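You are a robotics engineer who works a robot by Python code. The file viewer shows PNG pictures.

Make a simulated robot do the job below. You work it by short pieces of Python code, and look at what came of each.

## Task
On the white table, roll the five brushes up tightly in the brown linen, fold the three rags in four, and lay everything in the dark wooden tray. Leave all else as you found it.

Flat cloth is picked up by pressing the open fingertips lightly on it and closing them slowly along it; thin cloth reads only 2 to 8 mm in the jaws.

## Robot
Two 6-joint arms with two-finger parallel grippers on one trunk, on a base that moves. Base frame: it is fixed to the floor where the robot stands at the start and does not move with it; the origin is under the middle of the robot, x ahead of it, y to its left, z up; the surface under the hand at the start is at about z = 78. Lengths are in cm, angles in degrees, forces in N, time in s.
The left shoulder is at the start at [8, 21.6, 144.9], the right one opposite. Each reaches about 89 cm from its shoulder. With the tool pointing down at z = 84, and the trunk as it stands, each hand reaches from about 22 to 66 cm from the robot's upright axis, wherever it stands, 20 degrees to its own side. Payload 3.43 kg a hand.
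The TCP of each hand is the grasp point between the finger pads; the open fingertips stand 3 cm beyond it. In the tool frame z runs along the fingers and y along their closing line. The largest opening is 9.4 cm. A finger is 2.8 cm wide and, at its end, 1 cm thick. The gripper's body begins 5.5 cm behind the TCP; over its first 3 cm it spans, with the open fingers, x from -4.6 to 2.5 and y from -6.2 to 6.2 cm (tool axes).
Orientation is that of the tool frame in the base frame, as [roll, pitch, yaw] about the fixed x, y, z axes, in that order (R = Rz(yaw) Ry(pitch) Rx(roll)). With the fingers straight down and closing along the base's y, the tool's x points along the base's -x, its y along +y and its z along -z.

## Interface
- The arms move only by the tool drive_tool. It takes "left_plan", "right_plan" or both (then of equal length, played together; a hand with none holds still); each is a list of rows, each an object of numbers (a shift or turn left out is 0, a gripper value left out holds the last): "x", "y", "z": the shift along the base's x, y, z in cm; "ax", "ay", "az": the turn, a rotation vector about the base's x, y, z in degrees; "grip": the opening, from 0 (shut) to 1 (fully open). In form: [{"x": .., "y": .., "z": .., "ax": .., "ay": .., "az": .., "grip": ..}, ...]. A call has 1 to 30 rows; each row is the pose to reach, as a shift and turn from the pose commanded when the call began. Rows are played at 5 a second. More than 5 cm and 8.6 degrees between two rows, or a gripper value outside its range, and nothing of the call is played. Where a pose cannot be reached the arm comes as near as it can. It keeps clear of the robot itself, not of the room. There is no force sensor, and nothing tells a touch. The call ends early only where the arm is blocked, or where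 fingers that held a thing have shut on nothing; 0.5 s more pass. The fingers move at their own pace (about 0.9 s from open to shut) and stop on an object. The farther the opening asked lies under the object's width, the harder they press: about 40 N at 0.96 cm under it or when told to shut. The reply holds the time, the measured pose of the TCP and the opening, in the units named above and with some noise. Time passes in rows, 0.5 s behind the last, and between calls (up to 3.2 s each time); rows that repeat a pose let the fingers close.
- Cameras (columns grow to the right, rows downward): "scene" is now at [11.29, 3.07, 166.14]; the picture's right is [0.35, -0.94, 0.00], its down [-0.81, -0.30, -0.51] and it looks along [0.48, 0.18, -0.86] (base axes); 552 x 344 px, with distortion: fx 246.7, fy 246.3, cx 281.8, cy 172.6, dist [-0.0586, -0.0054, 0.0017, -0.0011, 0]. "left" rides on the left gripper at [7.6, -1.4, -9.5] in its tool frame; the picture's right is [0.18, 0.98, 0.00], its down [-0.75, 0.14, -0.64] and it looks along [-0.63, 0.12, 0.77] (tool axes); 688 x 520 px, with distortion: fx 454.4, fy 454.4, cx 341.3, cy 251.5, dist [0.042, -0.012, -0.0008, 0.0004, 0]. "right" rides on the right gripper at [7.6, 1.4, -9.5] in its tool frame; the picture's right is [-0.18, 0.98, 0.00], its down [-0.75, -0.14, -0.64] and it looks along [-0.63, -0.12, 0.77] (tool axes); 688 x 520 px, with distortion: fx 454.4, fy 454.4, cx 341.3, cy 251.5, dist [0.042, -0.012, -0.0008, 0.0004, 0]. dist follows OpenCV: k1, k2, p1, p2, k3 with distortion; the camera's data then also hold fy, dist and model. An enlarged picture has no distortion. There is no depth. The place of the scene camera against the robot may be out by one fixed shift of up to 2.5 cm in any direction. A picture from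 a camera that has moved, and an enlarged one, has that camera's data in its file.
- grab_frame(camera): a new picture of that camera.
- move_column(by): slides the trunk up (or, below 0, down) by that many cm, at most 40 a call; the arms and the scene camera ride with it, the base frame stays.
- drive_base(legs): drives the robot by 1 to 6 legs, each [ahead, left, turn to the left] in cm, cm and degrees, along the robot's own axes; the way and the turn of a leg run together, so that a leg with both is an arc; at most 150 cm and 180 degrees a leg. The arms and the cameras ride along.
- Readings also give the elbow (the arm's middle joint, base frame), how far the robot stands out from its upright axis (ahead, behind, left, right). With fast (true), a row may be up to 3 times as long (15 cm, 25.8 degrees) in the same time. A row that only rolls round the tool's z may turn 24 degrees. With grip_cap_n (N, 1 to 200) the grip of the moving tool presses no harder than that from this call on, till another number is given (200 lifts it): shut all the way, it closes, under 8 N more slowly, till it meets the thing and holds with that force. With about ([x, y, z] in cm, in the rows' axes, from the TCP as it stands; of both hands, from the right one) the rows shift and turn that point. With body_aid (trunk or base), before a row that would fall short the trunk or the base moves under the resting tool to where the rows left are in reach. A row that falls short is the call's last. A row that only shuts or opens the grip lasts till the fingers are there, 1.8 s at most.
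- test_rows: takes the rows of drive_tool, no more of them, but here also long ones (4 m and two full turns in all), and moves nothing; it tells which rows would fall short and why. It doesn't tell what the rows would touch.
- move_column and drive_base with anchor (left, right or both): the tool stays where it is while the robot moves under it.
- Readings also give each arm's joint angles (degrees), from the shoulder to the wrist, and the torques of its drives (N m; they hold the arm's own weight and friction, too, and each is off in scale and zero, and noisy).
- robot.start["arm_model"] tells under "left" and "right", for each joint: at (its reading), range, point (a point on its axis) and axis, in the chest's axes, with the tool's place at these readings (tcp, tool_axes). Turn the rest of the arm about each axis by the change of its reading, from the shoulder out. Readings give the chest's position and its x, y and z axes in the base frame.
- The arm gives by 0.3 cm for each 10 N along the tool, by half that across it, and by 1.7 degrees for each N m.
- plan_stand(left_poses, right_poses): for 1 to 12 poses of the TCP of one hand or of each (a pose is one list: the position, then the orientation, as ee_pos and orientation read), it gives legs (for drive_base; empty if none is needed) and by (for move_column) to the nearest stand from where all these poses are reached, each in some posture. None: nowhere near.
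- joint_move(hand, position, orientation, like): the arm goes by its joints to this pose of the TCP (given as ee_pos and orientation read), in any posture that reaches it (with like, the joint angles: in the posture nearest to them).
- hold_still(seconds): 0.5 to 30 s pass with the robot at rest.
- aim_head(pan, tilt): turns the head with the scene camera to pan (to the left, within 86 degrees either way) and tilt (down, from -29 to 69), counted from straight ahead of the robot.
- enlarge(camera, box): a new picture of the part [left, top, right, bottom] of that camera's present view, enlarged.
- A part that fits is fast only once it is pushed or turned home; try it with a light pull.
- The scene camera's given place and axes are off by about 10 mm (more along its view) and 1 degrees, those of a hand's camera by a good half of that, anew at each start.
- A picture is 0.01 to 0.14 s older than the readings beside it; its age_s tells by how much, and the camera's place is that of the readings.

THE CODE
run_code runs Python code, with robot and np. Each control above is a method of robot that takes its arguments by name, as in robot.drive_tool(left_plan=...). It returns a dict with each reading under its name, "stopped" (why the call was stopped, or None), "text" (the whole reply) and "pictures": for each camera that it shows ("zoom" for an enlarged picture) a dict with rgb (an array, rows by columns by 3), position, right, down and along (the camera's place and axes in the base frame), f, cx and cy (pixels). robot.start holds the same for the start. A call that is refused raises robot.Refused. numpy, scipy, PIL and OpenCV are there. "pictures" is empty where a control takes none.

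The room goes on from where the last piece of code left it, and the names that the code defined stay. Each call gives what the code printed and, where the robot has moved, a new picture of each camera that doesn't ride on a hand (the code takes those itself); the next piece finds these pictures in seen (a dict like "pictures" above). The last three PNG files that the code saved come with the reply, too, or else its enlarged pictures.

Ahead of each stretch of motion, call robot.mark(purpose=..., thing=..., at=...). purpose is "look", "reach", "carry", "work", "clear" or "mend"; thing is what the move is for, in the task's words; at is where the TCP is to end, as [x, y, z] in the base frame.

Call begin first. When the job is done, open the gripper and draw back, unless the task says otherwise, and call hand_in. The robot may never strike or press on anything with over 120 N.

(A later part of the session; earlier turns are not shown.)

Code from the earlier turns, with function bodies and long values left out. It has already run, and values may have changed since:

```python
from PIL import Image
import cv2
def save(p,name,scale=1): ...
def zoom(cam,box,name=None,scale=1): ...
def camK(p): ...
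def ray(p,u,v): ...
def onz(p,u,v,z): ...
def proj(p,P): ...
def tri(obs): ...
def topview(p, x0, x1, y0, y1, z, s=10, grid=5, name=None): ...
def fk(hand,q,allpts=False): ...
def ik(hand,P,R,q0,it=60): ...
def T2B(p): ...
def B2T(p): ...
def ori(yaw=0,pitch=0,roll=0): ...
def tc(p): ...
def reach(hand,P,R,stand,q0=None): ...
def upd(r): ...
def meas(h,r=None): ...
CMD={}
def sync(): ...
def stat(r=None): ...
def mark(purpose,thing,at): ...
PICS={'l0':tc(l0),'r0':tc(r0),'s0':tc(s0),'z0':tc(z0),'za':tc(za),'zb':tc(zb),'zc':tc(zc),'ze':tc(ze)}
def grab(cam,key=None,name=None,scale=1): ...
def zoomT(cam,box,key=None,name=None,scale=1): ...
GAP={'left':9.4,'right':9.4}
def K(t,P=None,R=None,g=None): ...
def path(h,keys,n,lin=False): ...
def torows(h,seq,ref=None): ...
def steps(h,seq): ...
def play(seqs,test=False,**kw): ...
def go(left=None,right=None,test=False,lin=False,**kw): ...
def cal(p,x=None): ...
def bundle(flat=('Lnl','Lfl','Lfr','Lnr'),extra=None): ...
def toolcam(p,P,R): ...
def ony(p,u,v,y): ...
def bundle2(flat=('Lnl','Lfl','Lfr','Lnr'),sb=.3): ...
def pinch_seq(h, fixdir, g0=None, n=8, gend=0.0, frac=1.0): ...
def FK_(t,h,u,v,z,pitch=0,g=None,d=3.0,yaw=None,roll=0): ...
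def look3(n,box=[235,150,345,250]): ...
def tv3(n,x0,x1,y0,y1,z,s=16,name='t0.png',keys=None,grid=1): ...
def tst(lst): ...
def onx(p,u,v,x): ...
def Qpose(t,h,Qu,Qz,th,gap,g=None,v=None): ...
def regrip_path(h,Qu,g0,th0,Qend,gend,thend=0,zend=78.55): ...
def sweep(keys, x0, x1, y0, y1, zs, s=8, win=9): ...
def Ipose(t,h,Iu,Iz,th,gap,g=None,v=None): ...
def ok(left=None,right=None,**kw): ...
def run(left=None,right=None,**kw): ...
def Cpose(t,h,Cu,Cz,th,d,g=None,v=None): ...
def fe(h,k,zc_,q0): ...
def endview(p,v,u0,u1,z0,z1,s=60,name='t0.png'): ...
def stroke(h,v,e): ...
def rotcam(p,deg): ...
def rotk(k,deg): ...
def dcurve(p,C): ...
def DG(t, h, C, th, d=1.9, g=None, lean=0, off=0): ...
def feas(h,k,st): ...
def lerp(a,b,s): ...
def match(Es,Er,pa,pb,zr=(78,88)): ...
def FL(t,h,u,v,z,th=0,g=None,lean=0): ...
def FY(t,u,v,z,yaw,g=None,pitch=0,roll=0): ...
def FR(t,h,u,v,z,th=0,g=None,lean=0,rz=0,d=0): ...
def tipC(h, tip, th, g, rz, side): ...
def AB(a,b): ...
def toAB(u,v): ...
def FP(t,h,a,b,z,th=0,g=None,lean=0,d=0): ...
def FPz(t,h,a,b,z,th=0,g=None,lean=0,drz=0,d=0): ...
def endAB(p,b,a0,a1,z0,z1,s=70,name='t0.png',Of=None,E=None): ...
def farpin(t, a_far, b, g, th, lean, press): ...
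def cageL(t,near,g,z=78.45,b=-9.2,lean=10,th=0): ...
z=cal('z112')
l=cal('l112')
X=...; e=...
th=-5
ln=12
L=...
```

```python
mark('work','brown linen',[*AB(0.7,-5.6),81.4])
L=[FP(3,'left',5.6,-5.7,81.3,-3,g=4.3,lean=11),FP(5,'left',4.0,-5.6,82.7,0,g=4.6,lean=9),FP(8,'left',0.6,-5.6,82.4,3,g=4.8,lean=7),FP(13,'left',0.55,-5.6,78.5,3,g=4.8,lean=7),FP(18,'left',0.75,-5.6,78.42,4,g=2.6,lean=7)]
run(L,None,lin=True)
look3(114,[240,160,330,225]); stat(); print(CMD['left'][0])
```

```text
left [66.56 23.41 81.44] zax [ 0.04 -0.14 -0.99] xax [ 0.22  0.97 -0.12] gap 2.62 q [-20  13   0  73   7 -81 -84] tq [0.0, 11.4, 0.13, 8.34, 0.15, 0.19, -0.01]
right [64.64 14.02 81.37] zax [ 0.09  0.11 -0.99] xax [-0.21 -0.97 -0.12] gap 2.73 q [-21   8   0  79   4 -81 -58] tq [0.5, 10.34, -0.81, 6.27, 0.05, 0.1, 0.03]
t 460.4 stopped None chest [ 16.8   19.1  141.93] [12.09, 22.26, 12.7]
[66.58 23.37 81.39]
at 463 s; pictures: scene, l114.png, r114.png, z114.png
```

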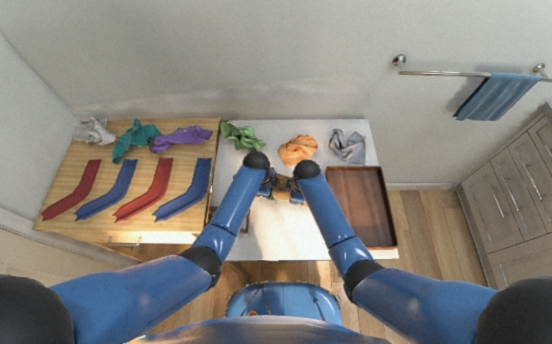

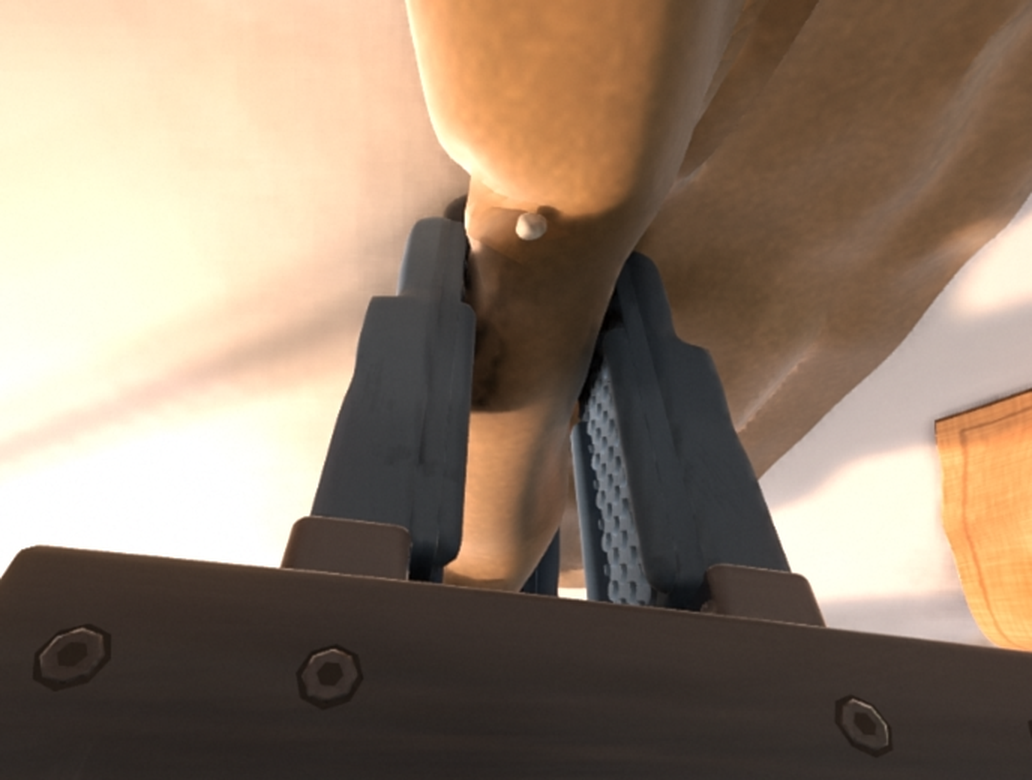

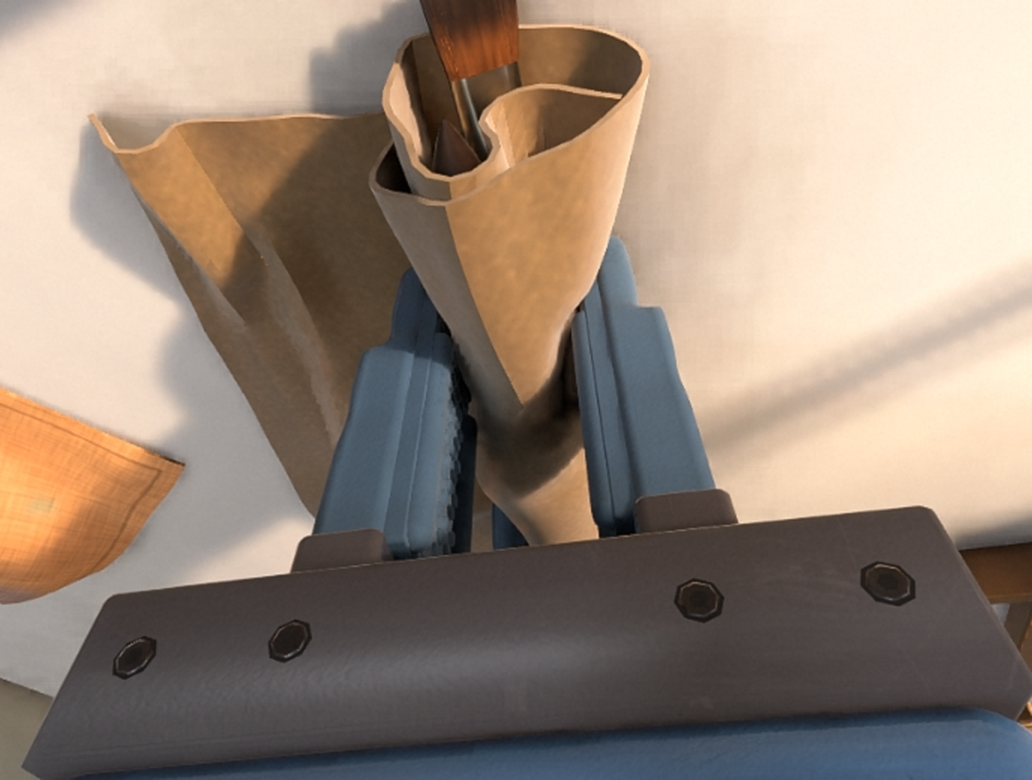

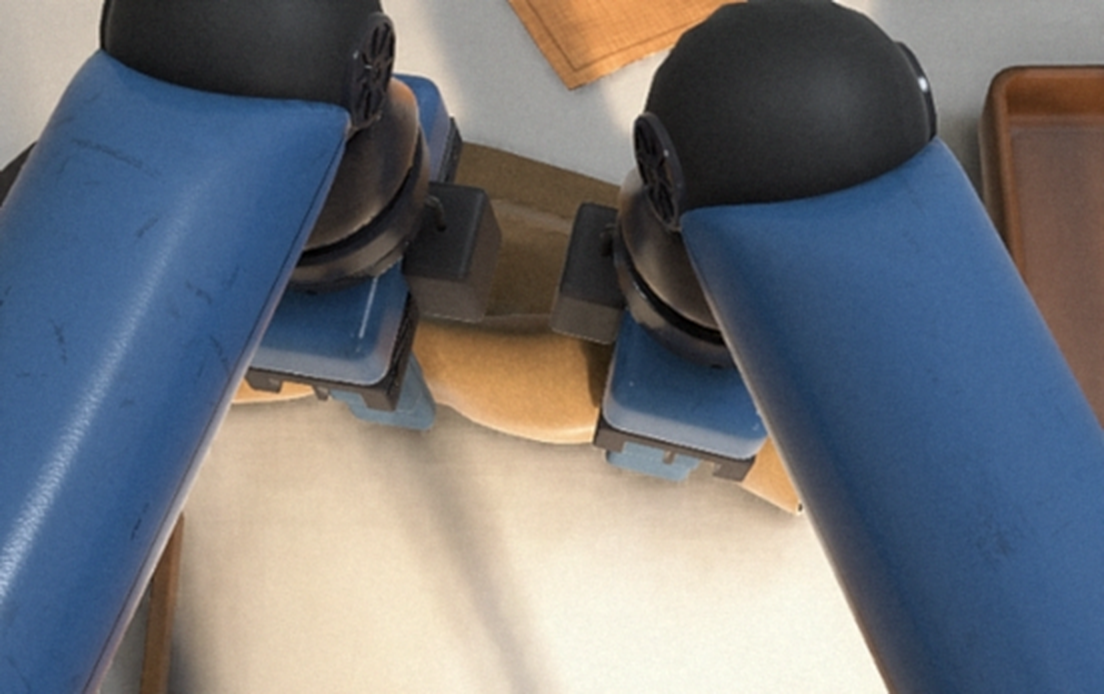

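```python
print(list(PICS.keys()))
```

```text
['l0', 'r0', 's0', 'z0', 'za', 'zb', 'zc', 'ze', 's1', 'z1', 'l1', 'r1', 'l2', 'r2', 'z2', 'fl', 'fr1', 'fr2', 'l3', 'l4', 'l5', 'r5', 'z5', 'l6', 'r6', 'l7', 'r7', 'z7', 'l8', 'r8', 'z8', 'l9', 'r9', 'z9', 'l10', 'z10', 'l11', 'r11', 'z11', 'l12', 'r12', 'z12', 'l13', 'r13', 'l14', 'r14', 'z14', 'l15', 'r15', 'z15', 'l16', 'r16', 'z16', 'l17', 'r17', 'z17', 'l18', 'r18', 'z18', 'l19', 'r19', 'z19', 'l20', 'r20', 'z20', 'zA', 'zB', 'l21', 'r21', 'z21', 'l22', 'r22', 'z22', 'l23', 'r23', 'z23', 'l24', 'r24', 'z24', 'l25', 'r25', 'z25', 'l26', 'r26', 'z26', 'l27', 'r27', 'z27', 'l28', 'r28', 'z28', 'l29', 'r29', 'z29', 'l30', 'r30', 'z30', 'l31', 'r31', 'z31', 'lA', 'l32', 'r32', 'z32', 'l33', 'r33', 'z33', 'l34', 'r34', 'z34', 'l35', 'r35', 'z35', 'l36', 'r36', 'z36', 'l37', 'r37', 'z37', 'l38', 'r38', 'z38', 'l39', 'r39', 'z39', 'l40', 'r40', 'l41', 'l42', 'r42', 'z42', 'l43', 'r43', 'z43', 'l44', 'r44', 'z44', 'l45', 'r45', 'z45', 'l46', 'r46', 'z46', 'l47', 'r47', 'z47', 'l48', 'r48', 'z48', 're48', 'le48', 'se48', 'rb48', 'sb48', 'l49', 'r49', 'z49', 'l50', 'r50', 'z50', 'le50', 'l51', 'r51', 'z51', 'le51', 're51', 'l52', 'r52', 'z52', 'se52', 'le52', 'l53', 'r53', 'z53', 'se53', 'l54', 'r54', 'z54', 'l55', 'r55', 'z55', 'l56', 'r56', 'z56', 'l57', 'r57', 'z57', 'l58', 'r58', 'z58', 'l59', 'r59', 'z59', 'le59', 'l60', 'r60', 'z60', 'le60', 'l61', 'r61', 'z61', 'l62', 'r62', 'z62', 'le62', 'l63', 'r63', 'z63', 're63', 'l64', 'r64', 'z64', 'l65', 'r65', 'z65', 'l66', 'r66', 'z66', 'l67', 'r67', 'z67', 'l68', 'r68', 'z68', 'l69', 'r69', 'z69', 'l70', 'r70', 'z70', 'l71', 'r71', 'z71', 'l72', 'r72', 'z72', 'l73', 'r73', 'z73', 'l74', 'r74', 'z74', 'le74', 'se74', 'l75', 'r75', 'z75', 're75', 'l76', 'r76', 'z76', 'l77', 'r77',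 'z77', 're77', 'rf77', 'se77', 'l78', 'r78', 'z78', 'se78', 'le78', 'lf78', 'l79', 'r79', 'z79', 'l80', 'r80', 'z80', 'l81', 'r81', 'z81', 're81', 'se81', 'sf81', 'l82', 'r82', 'z82', 'l83', 'r83', 'z83', 'l84', 'r84', 'z84', 'zr84', 'zl84', 'zs84', 'l85', 'r85', 'z85', 'zr85', 'zl86', 'zr86', 'zs86', 'zl87', 'zr87', 'l88', 'r88', 'z88', 'zs88', 'l89', 'r89', 'z89', 'zs89', 'l90', 'r90', 'z90', 'l91', 'r91', 'z91', 'l92', 'r92', 'z92', 'l93', 'r93', 'z93', 'l94', 'r94', 'z94', 'zl94', 'l95', 'r95', 'z95', 'l96', 'r96', 'z96', 'l97', 'r97', 'z97', 'l98', 'r98', 'z98', 'zl98', 'zl98b', 'l99', 'r99', 'z99', 'l100', 'r100', 'z100', 'l101', 'r101', 'z101', 'l102', 'r102', 'z102', 'l103', 'r103', 'z103', 'l104', 'r104', 'z104', 'l105', 'r105', 'z105', 'l106', 'r106', 'z106', 'l107', 'r107', 'z107', 'zs107', 'zr107', 'l108', 'r108', 'z108', 'l109', 'r109', 'z109', 'zr109', 'l110', 'r110', 'z110', 'l111', 'r111', 'z111', 'l112', 'r112', 'z112', 'zl112', 'zs112', 'l113', 'r113', 'z113', 'l114', 'r114', 'z114']
at 463 s; pictures: none, as the robot has not moved
```

```python
def sheet(keys,name,w=520,cols=3):
    ims=[cv2.resize(PICS[k]['rgb'],(w,int(w*0.72))) for k in keys]
    for im,k in zip(ims,keys): cv2.putText(im,k,(5,20),0,.7,(255,0,0),2)
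    while len(ims)%cols: ims.append(np.zeros_like(ims[0]))
    Image.fromarray(np.vstack([np.hstack(ims[i:i+cols]) for i in range(0,len(ims),cols)])).save(name)
sheet(['za','zb','zc','ze','z1','z2','z5','z7','z8'],'t0.png',w=440)
sheet(['z9','z10','z11','z12','z14','z15','z16','z17','z18'],'t1.png',w=440)
```

```text
at 463 s; pictures: t0.png, t1.png
```

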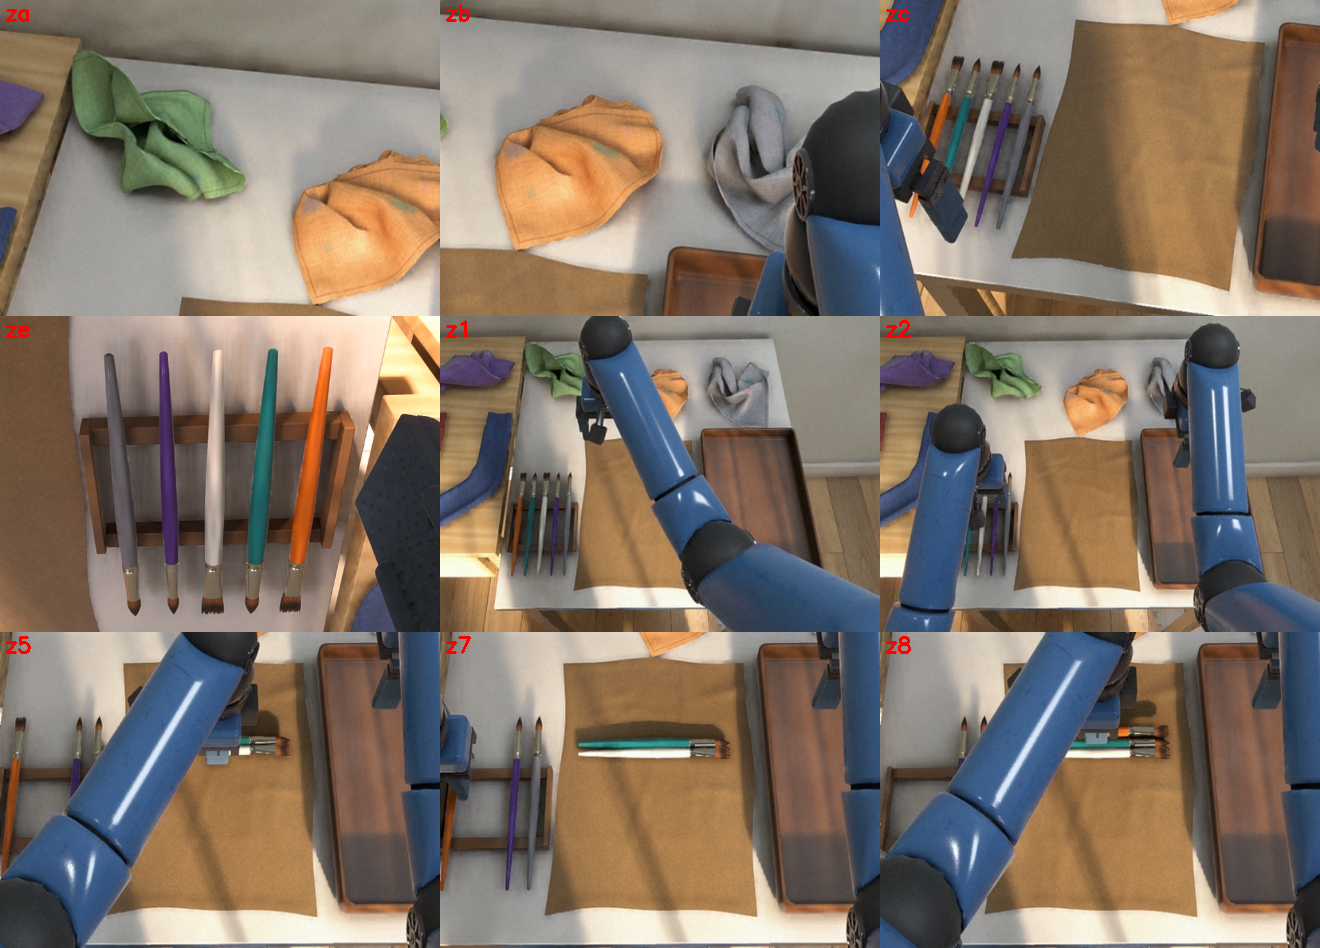

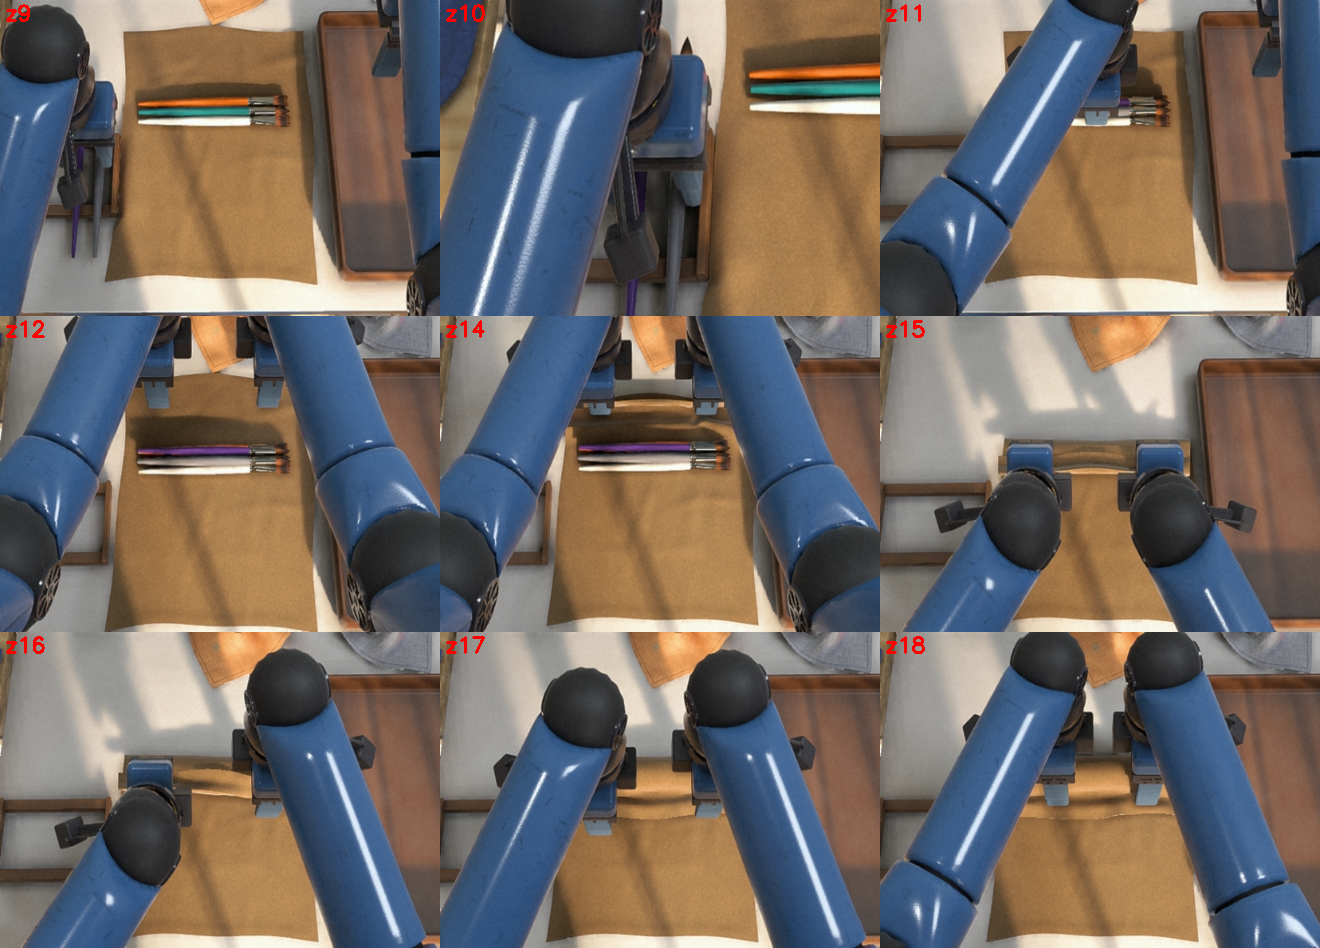

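```python
mark('mend','white brush',[*AB(0.6,-22.1),82])
R=[FP(3,'right',0.9,-14.4,78.5,4,g=3.7,lean=7),FP(7,'right',0.9,-14.6,83.0,2,g=3.8,lean=7),FP(12,'right',0.6,-22.3,82.8,0,g=2.4,lean=2)]
run(None,R,lin=True)
look3(115,[240,160,330,225]); stat()
```

```text
left [66.57 23.4  81.42] zax [ 0.04 -0.14 -0.99] xax [ 0.22  0.97 -0.12] gap 2.62 q [-20  13   0  73   7 -81 -84] tq [-0.45, 11.97, 0.34, 7.97, 0.12, 0.19, 0.04]
right [62.84  6.55 85.82] zax [ 0.01  0.04 -1.  ] xax [-0.21 -0.98 -0.04] gap 2.43 q [-12   5   0  92   2 -96 -65] tq [-0.02, 9.64, -0.79, 5.92, -0.06, -0.02, 0.08]
t 467.1 stopped None chest [ 16.78  19.1  141.93] [12.09, 22.26, 12.7]
at 470 s; pictures: scene, l115.png, r115.png, z115.png
```

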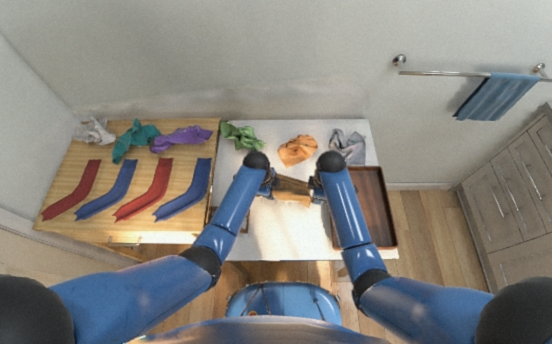

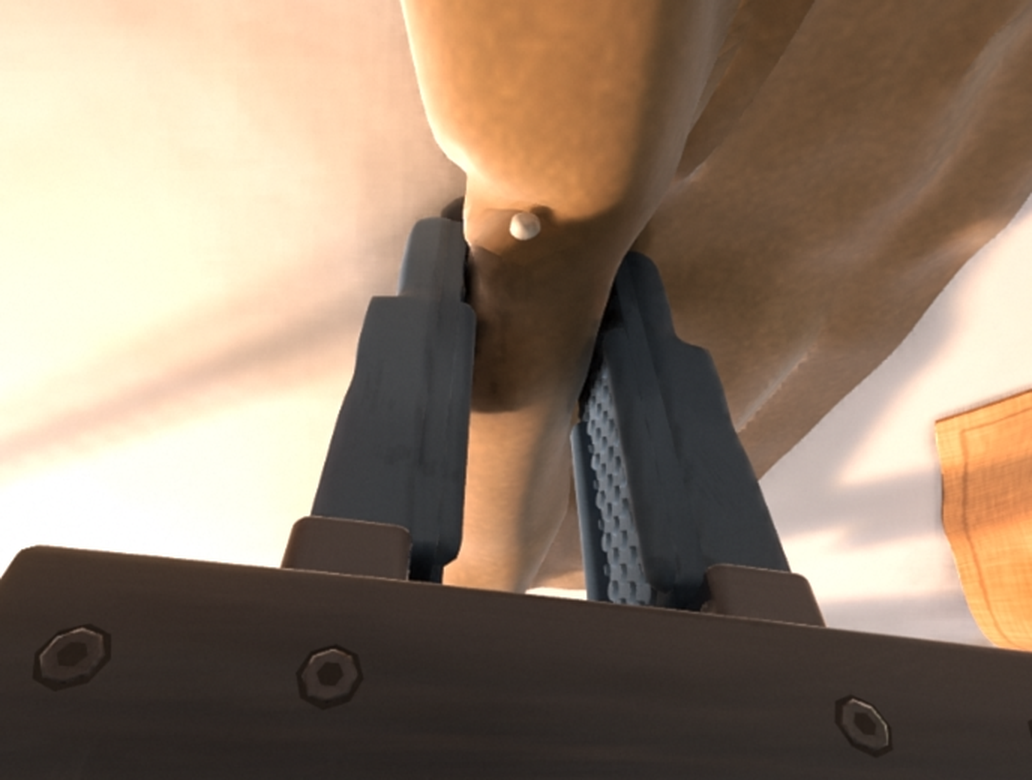

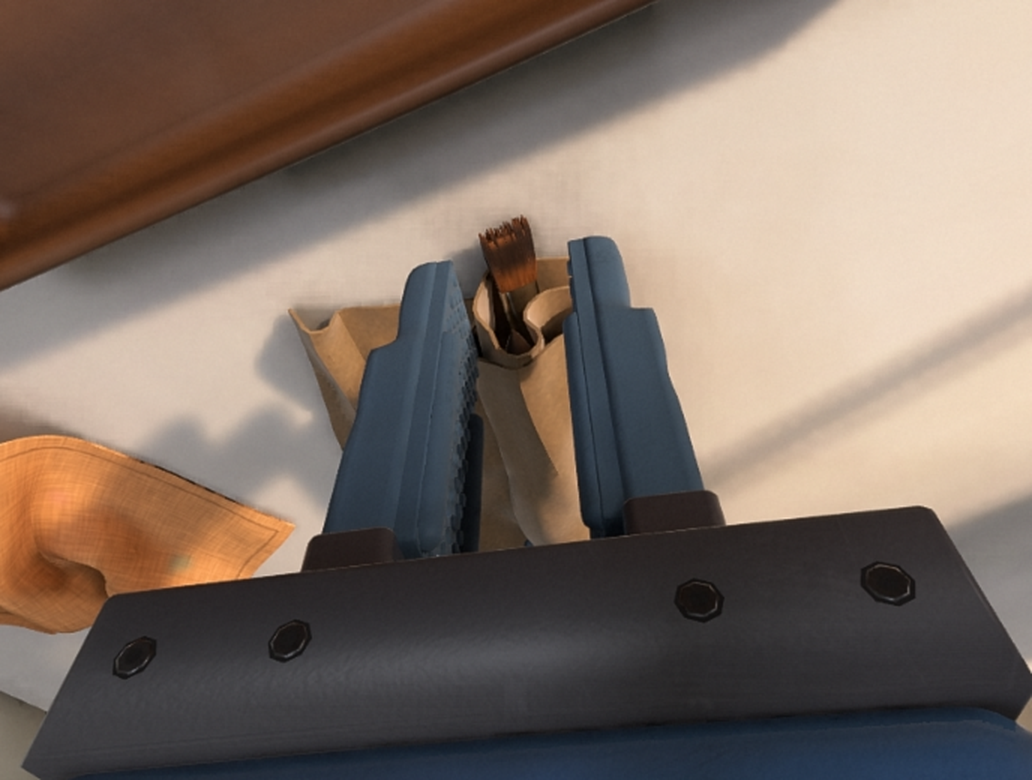

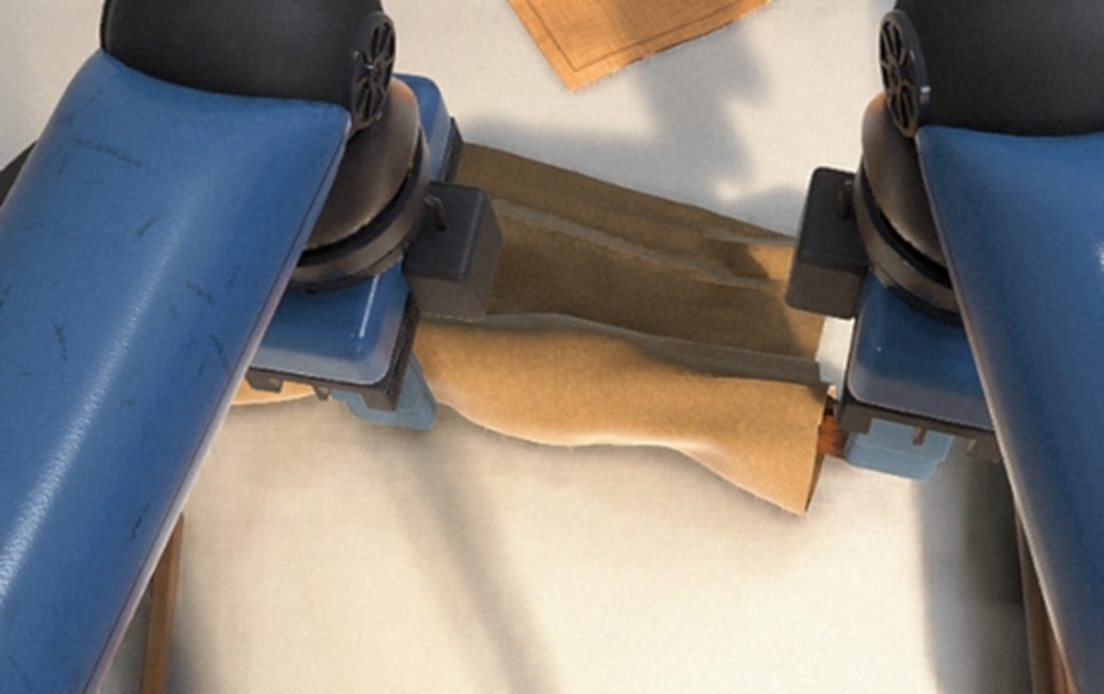

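```python
r=cal('r115'); r0=cal('r114'); z=cal('z115')
X,e=tri([(r,518/1.5,289/1.5),(r0,487/1.5,72/1.5),(z,820/2,436/2)]); print('base',toAB(*X[:2]),X[2],e)
X2=onz(r,505/1.5,225/1.5,X[2]-0.2); print('tip',toAB(*X2[:2]))
ah=float((toAB(*X[:2])[0]+toAB(*X2[:2])[0])/2); zh=float(X[2]); print(ah,zh)
```

```text
base [  0.76 -19.99] 78.98350083385625 [0.26, 0.27, 0.05]
tip [  1.04 -22.05]
0.8972293518929626 78.98350083385625
at 470 s; pictures: none, as the robot has not moved
```

```python
R=[FP(5,'right',0.9,-22.0,78.35,0,g=2.3,lean=0)]
run(None,R,lin=True)
R=[FP(1,'right',0.9,-22.0,78.35,0,g=0.0),FP(3,'right',0.9,-22.0,78.355,0,g=0.0)]
run(None,R,lin=True,grip_cap_n=8); stat()
R=[FP(6,'right',0.9,-23.5,78.6,0)]
run(None,R,lin=True)
look3(116,[240,160,330,225]); stat()
```

```text
left [66.57 23.4  81.42] zax [ 0.04 -0.14 -0.99] xax [ 0.22  0.97 -0.12] gap 2.62 q [-20  13   0  73   7 -81 -84] tq [-0.49, 11.71, 0.43, 7.99, 0.15, 0.16, 0.02]
right [63.25  6.92 81.33] zax [-0.  0. -1.] xax [-0.22 -0.98  0.  ] gap 0.51 q [-14   7   0  82   0 -89 -64] tq [0.44, 10.13, -0.81, 6.06, 0.0, -0.01, 0.06]
t 478.5 stopped None chest [ 16.79  19.11 141.93] [12.09, 22.26, 12.7]
left [66.57 23.39 81.41] zax [ 0.04 -0.14 -0.99] xax [ 0.22  0.97 -0.12] gap 2.62 q [-20  13   0  73   7 -81 -84] tq [-0.39, 11.95, 0.02, 7.97, 0.05, 0.18, 0.01]
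right [62.92  5.5  81.66] zax [-0.  0. -1.] xax [-0.22 -0.98  0.  ] gap 0.51 q [-12   6   0  84   0 -89 -66] tq [0.58, 9.14, -0.84, 6.16, -0.14, -0.11, 0.05]
t 480.0 stopped None chest [ 16.79  19.1  141.93] [12.09, 22.26, 12.7]
at 480 s; pictures: scene, l116.png, r116.png, z116.png
```

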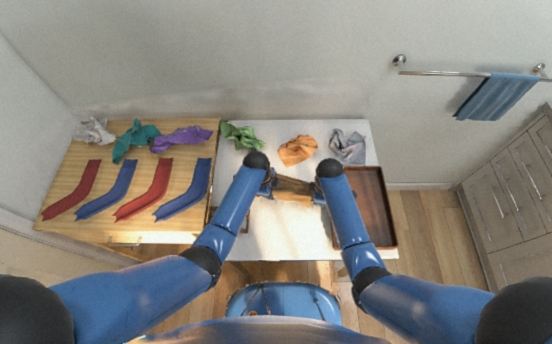

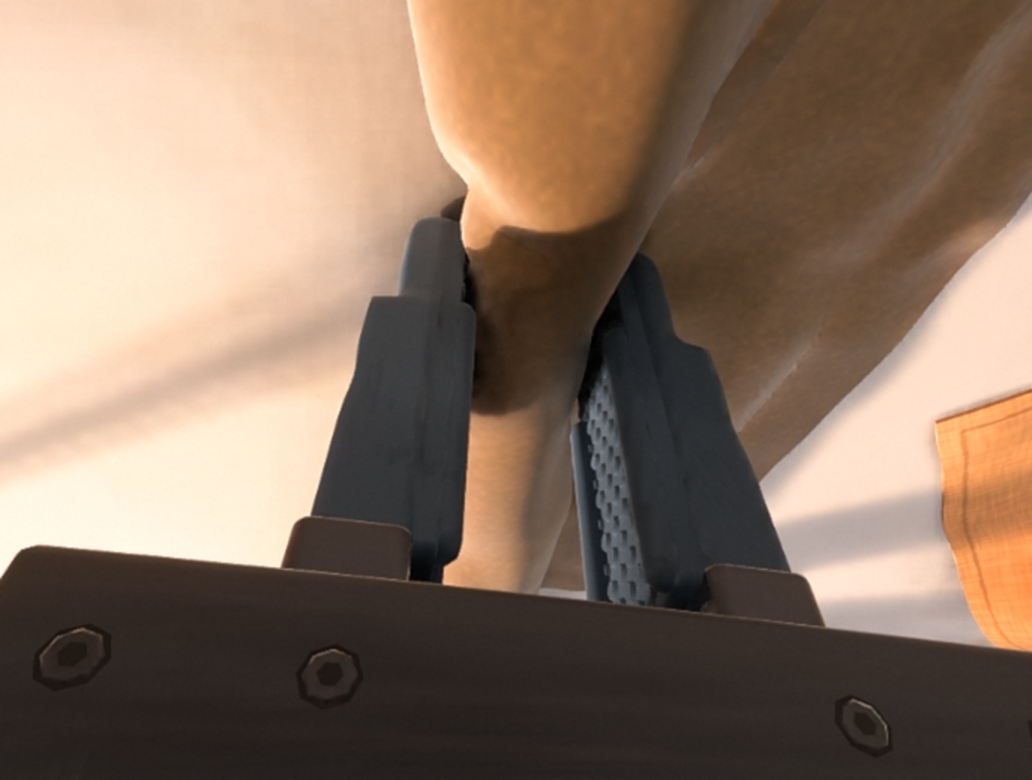

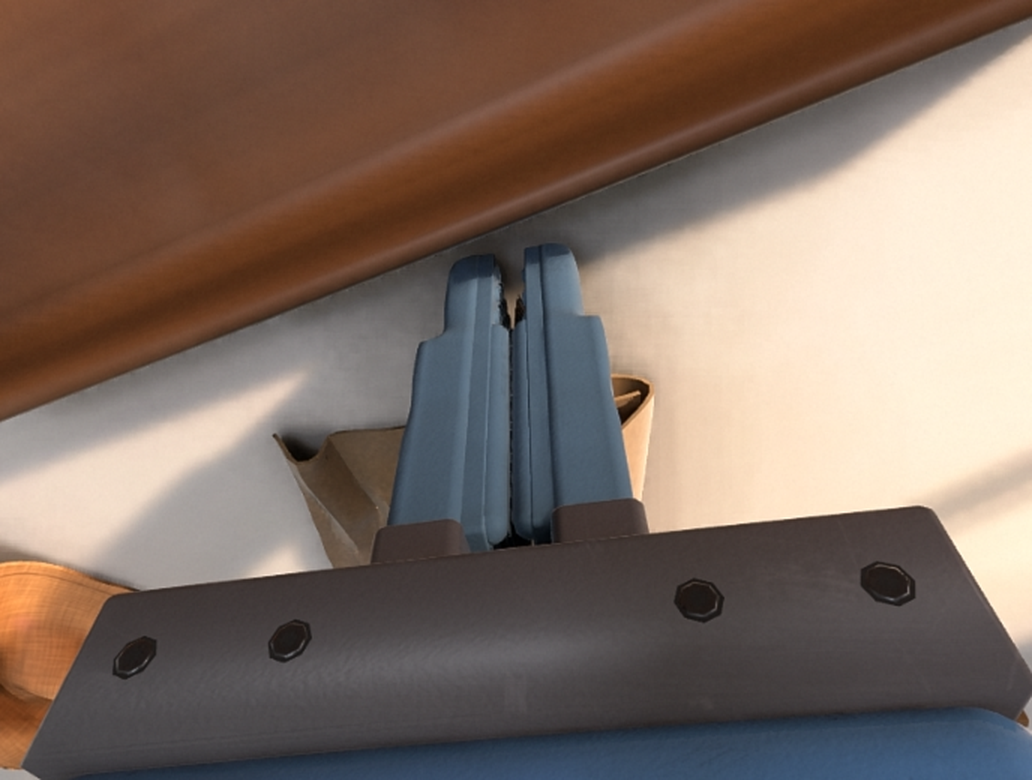

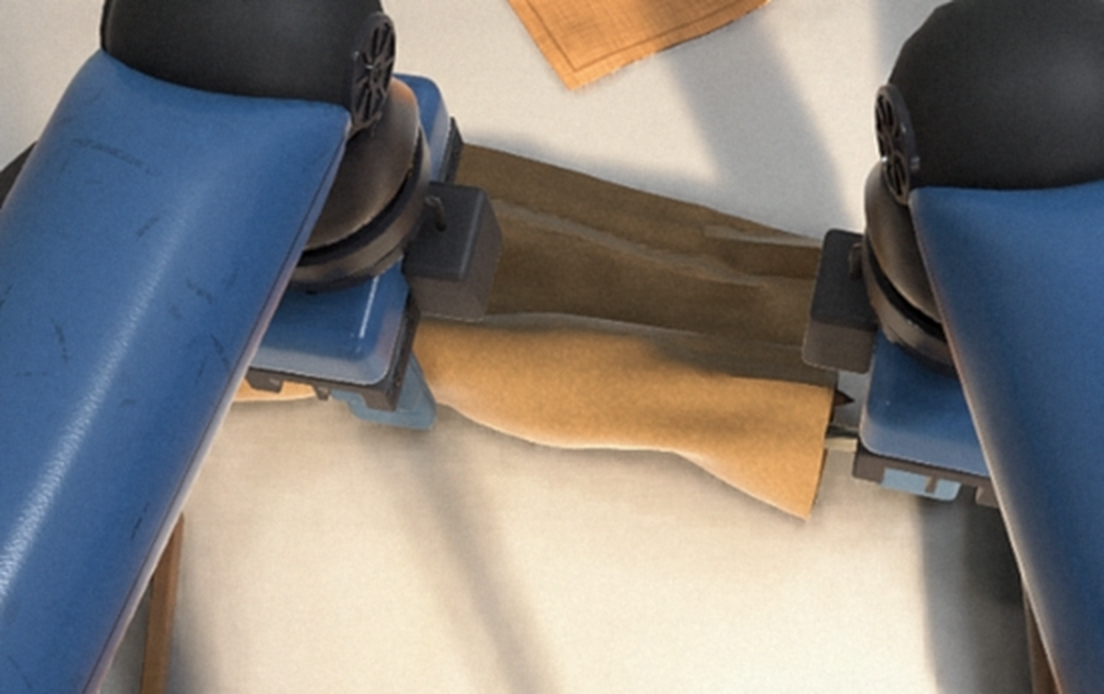

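```python
mark('mend','white brush',[*AB(0.9,-21.8),82])
R=[FP(3,'right',0.9,-23.5,79.2,0,lean=-3),FP(9,'right',0.9,-21.9,79.2,0,lean=-3)]
run(None,R,lin=True)
look3(117,[240,160,330,225]); stat()
```

```text
left [66.57 23.41 81.4 ] zax [ 0.04 -0.14 -0.99] xax [ 0.22  0.97 -0.12] gap 2.62 q [-20  13   0  73   7 -81 -84] tq [-0.33, 11.94, 0.24, 8.21, 0.21, 0.19, -0.01]
right [63.29  7.21 82.17] zax [-0.01 -0.05 -1.  ] xax [-0.22 -0.97  0.06] gap 0.51 q [-16   8   0  82  -3 -91 -62] tq [0.4, 10.6, -0.9, 5.95, 0.1, 0.07, 0.01]
t 482.3 stopped None chest [ 16.79  19.11 141.93] [12.09, 22.26, 12.7]
at 482 s; pictures: scene, l117.png, r117.png, z117.png
```

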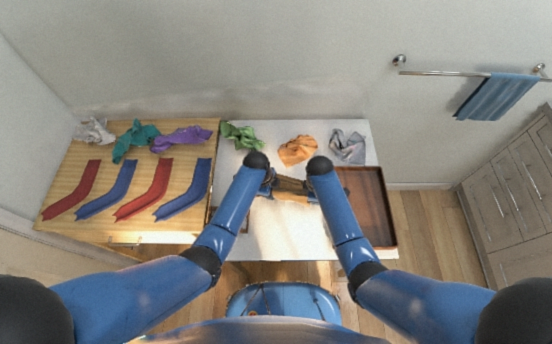

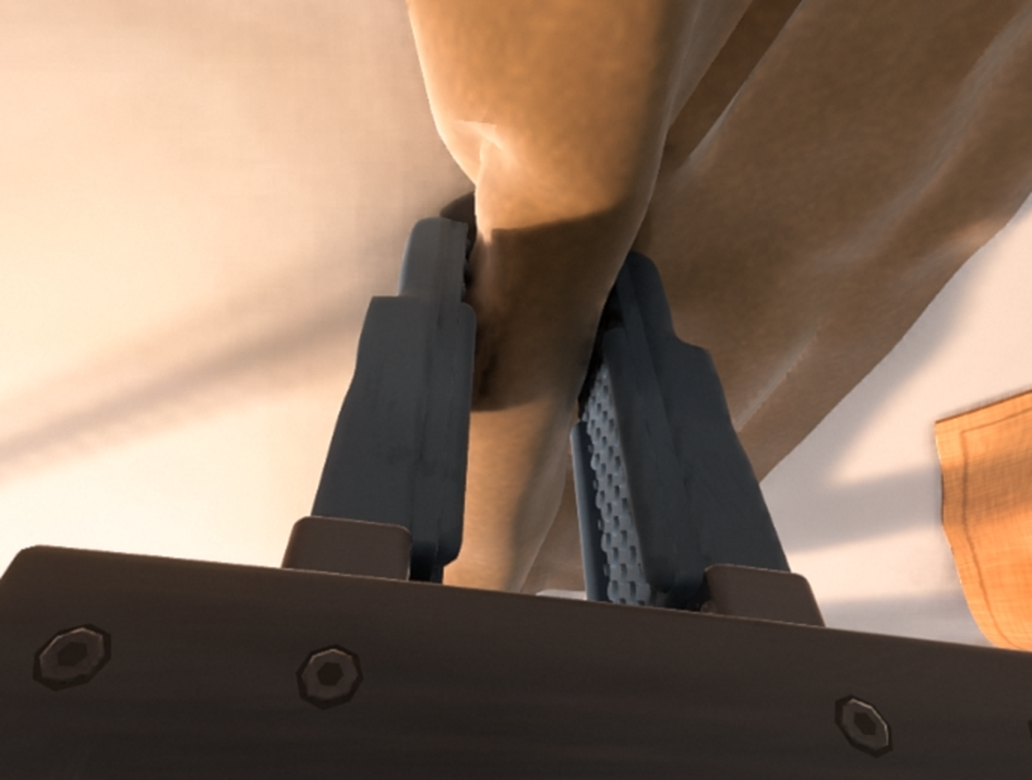

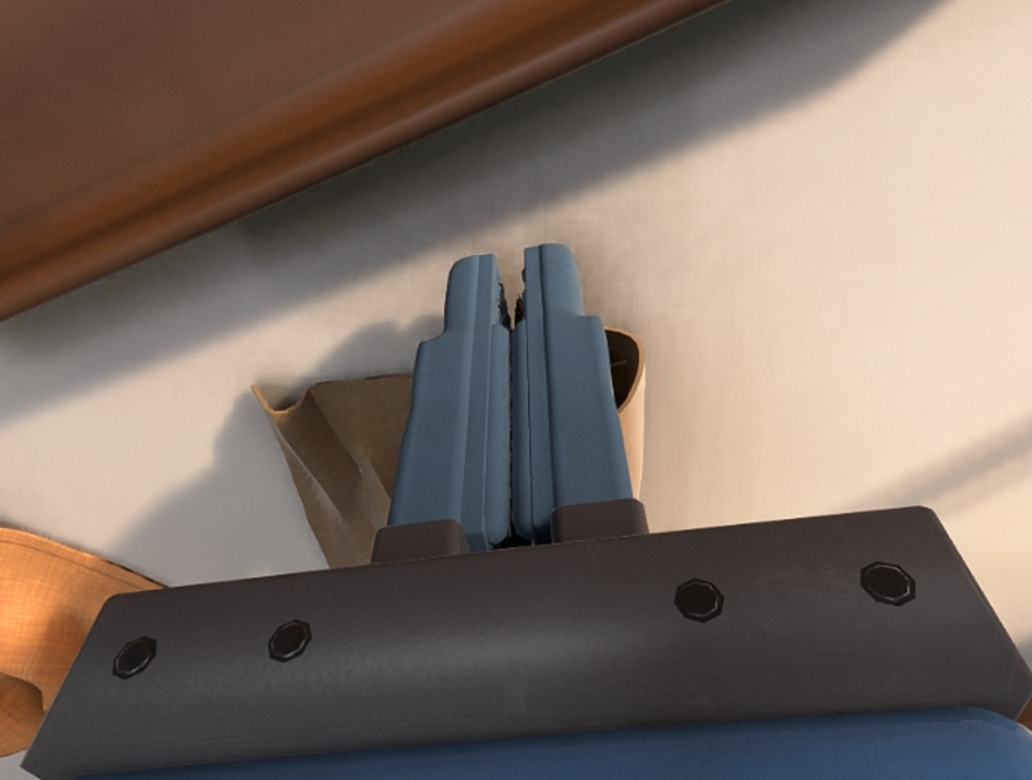

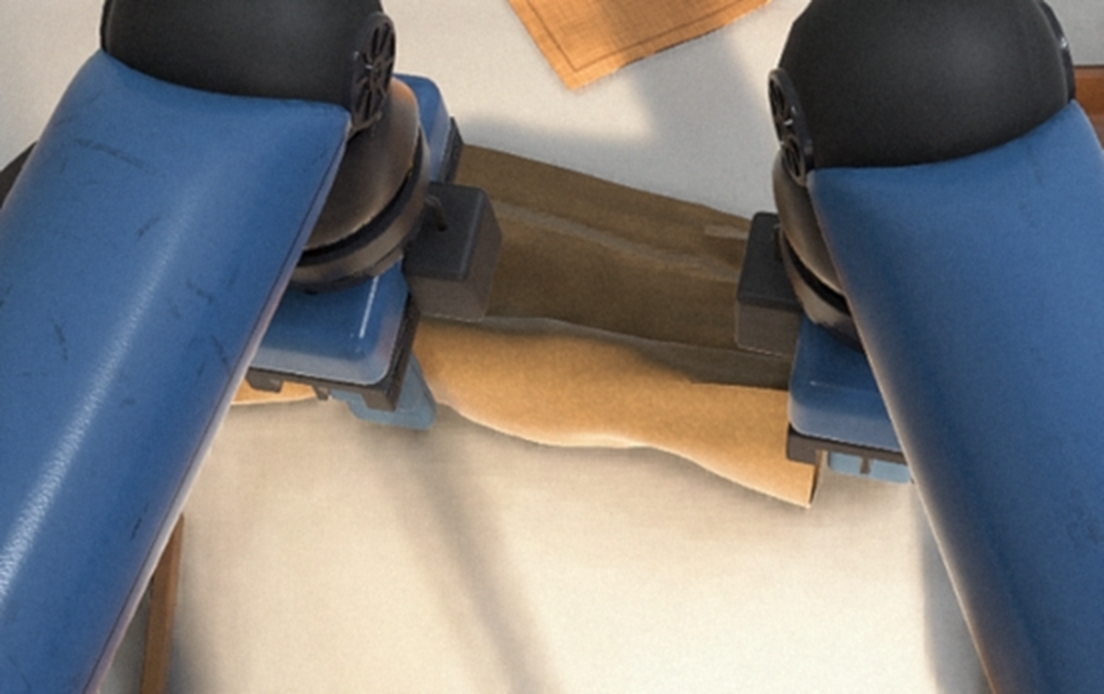

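```python
GAP['right']=0.5
R=[FP(2,'right',0.9,-21.95,79.1,0,g=1.3,lean=-2),FP(6,'right',0.9,-23.9,78.8,0,g=1.3,lean=-1),FP(9,'right',0.9,-23.95,78.3,0,g=0.0,lean=0),FP(16,'right',0.9,-21.55,78.3,0,g=0.0,lean=0)]
run(None,R,lin=True,grip_cap_n=200)
mark('work','brown linen',[*AB(5.5,-14.0),81.5])
R=[FP(3,'right',1.6,-22.4,80.5,0,g=0.0,lean=2),FP(6,'right',3.5,-20.5,83.2,-2,g=0.0,lean=6),FP(10,'right',4.6,-14.5,82.0,-5,g=0.35,lean=12)]
run(None,R)
look3(118,[240,160,330,225]); stat()
```

```text
left [66.57 23.4  81.41] zax [ 0.04 -0.14 -0.99] xax [ 0.22  0.97 -0.12] gap 2.62 q [-20  13   0  73   7 -81 -84] tq [-0.35, 12.22, 0.38, 7.91, 0.18, 0.16, 0.06]
right [68.6  12.76 84.89] zax [-0.04  0.22 -0.97] xax [-0.23 -0.95 -0.21] gap 0.41 q [-13  17   0  74  13 -90 -64] tq [0.01, 13.28, -0.81, 5.9, 0.26, 0.06, 0.05]
t 488.7 stopped None chest [ 16.79  19.1  141.93] [12.09, 22.26, 12.7]
at 491 s; pictures: scene, l118.png, r118.png, z118.png
```

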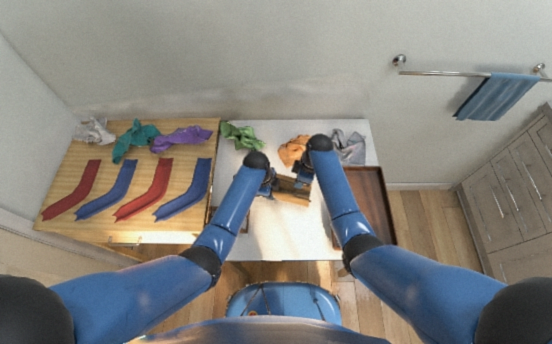

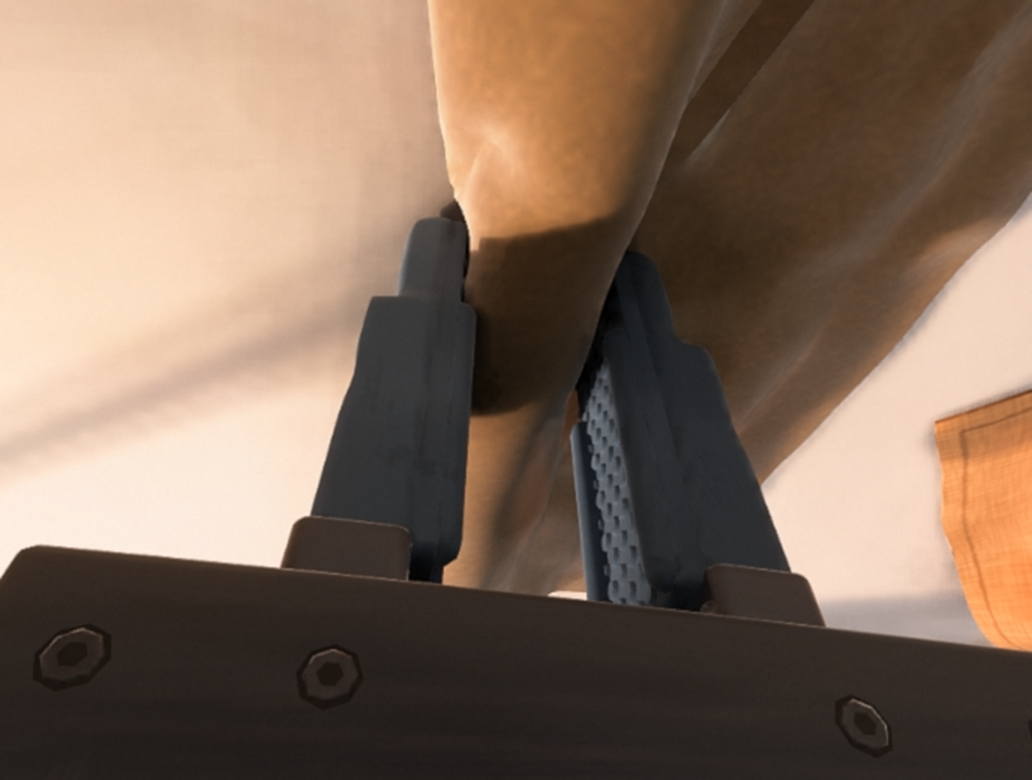

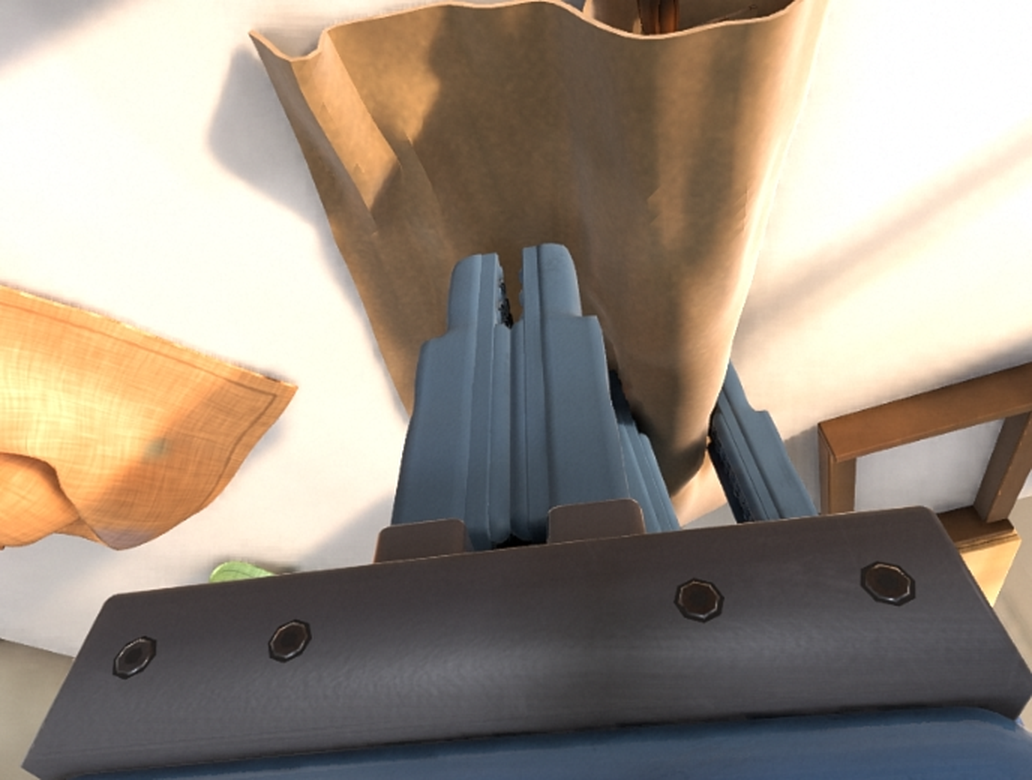

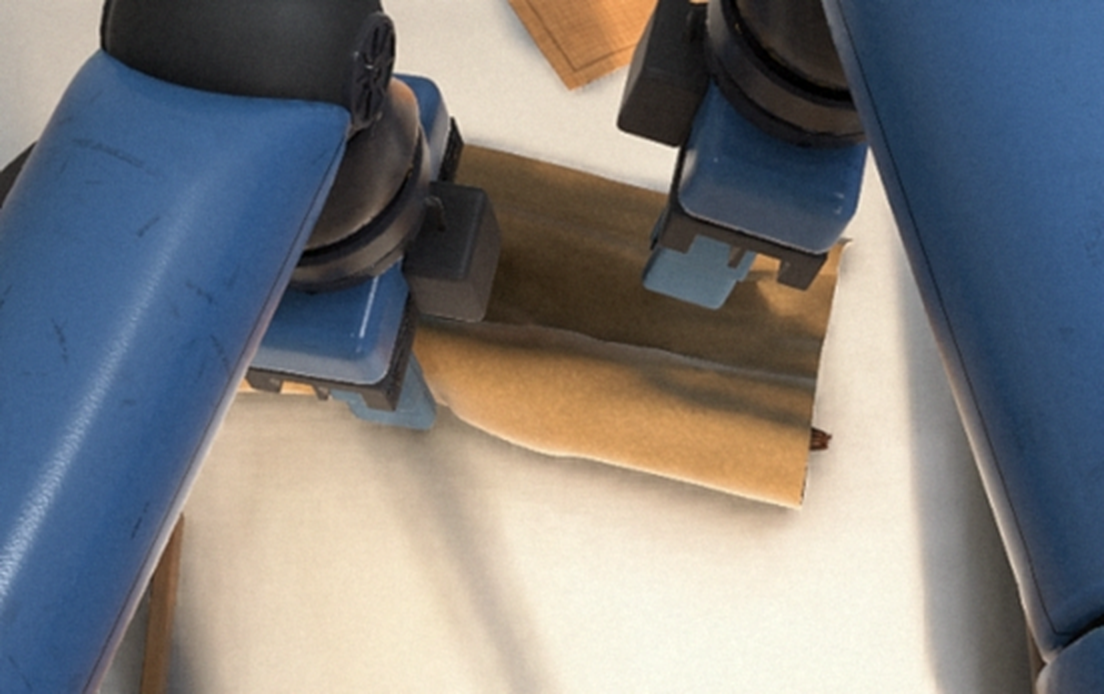

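```python
def farpinR(t,a_far,b,g,th,lean,press):
    zc=78.15+1.4*np.sin(np.radians(lean))+(g/2+0.85)*np.sin(np.radians(-th))-press
    return FP(t,'right',a_far-g/2*np.cos(np.radians(th)),b,zc,th,g=g,lean=lean)
th=-5;ln=10; GAP['right']=0.4
R=[farpinR(5,5.0,-13.8,0.4,th,ln,0.13),farpinR(6,5.02,-13.8,0.4,th,ln,0.14),farpinR(20,8.0,-13.8,4.7,th,ln,0.14)]
run(None,R,lin=True)
look3(119,[240,160,330,225]); stat(); print(CMD['right'][0])
```

```text
left [66.57 23.39 81.43] zax [ 0.04 -0.14 -0.99] xax [ 0.22  0.97 -0.12] gap 2.62 q [-20  13   0  73   7 -81 -84] tq [-0.39, 11.23, 0.27, 7.97, 0.12, -0.07, 0.0]
right [69.76 13.35 81.54] zax [-0.04  0.19 -0.98] xax [-0.23 -0.96 -0.18] gap 4.72 q [-14  21   0  62  11 -82 -64] tq [0.53, 13.04, -0.86, 5.68, 0.04, -0.04, 0.06]
t 499.8 stopped None chest [ 16.76  19.1  141.93] [12.09, 22.26, 12.7]
[69.82 13.33 81.48]
at 502 s; pictures: scene, l119.png, r119.png, z119.png
```

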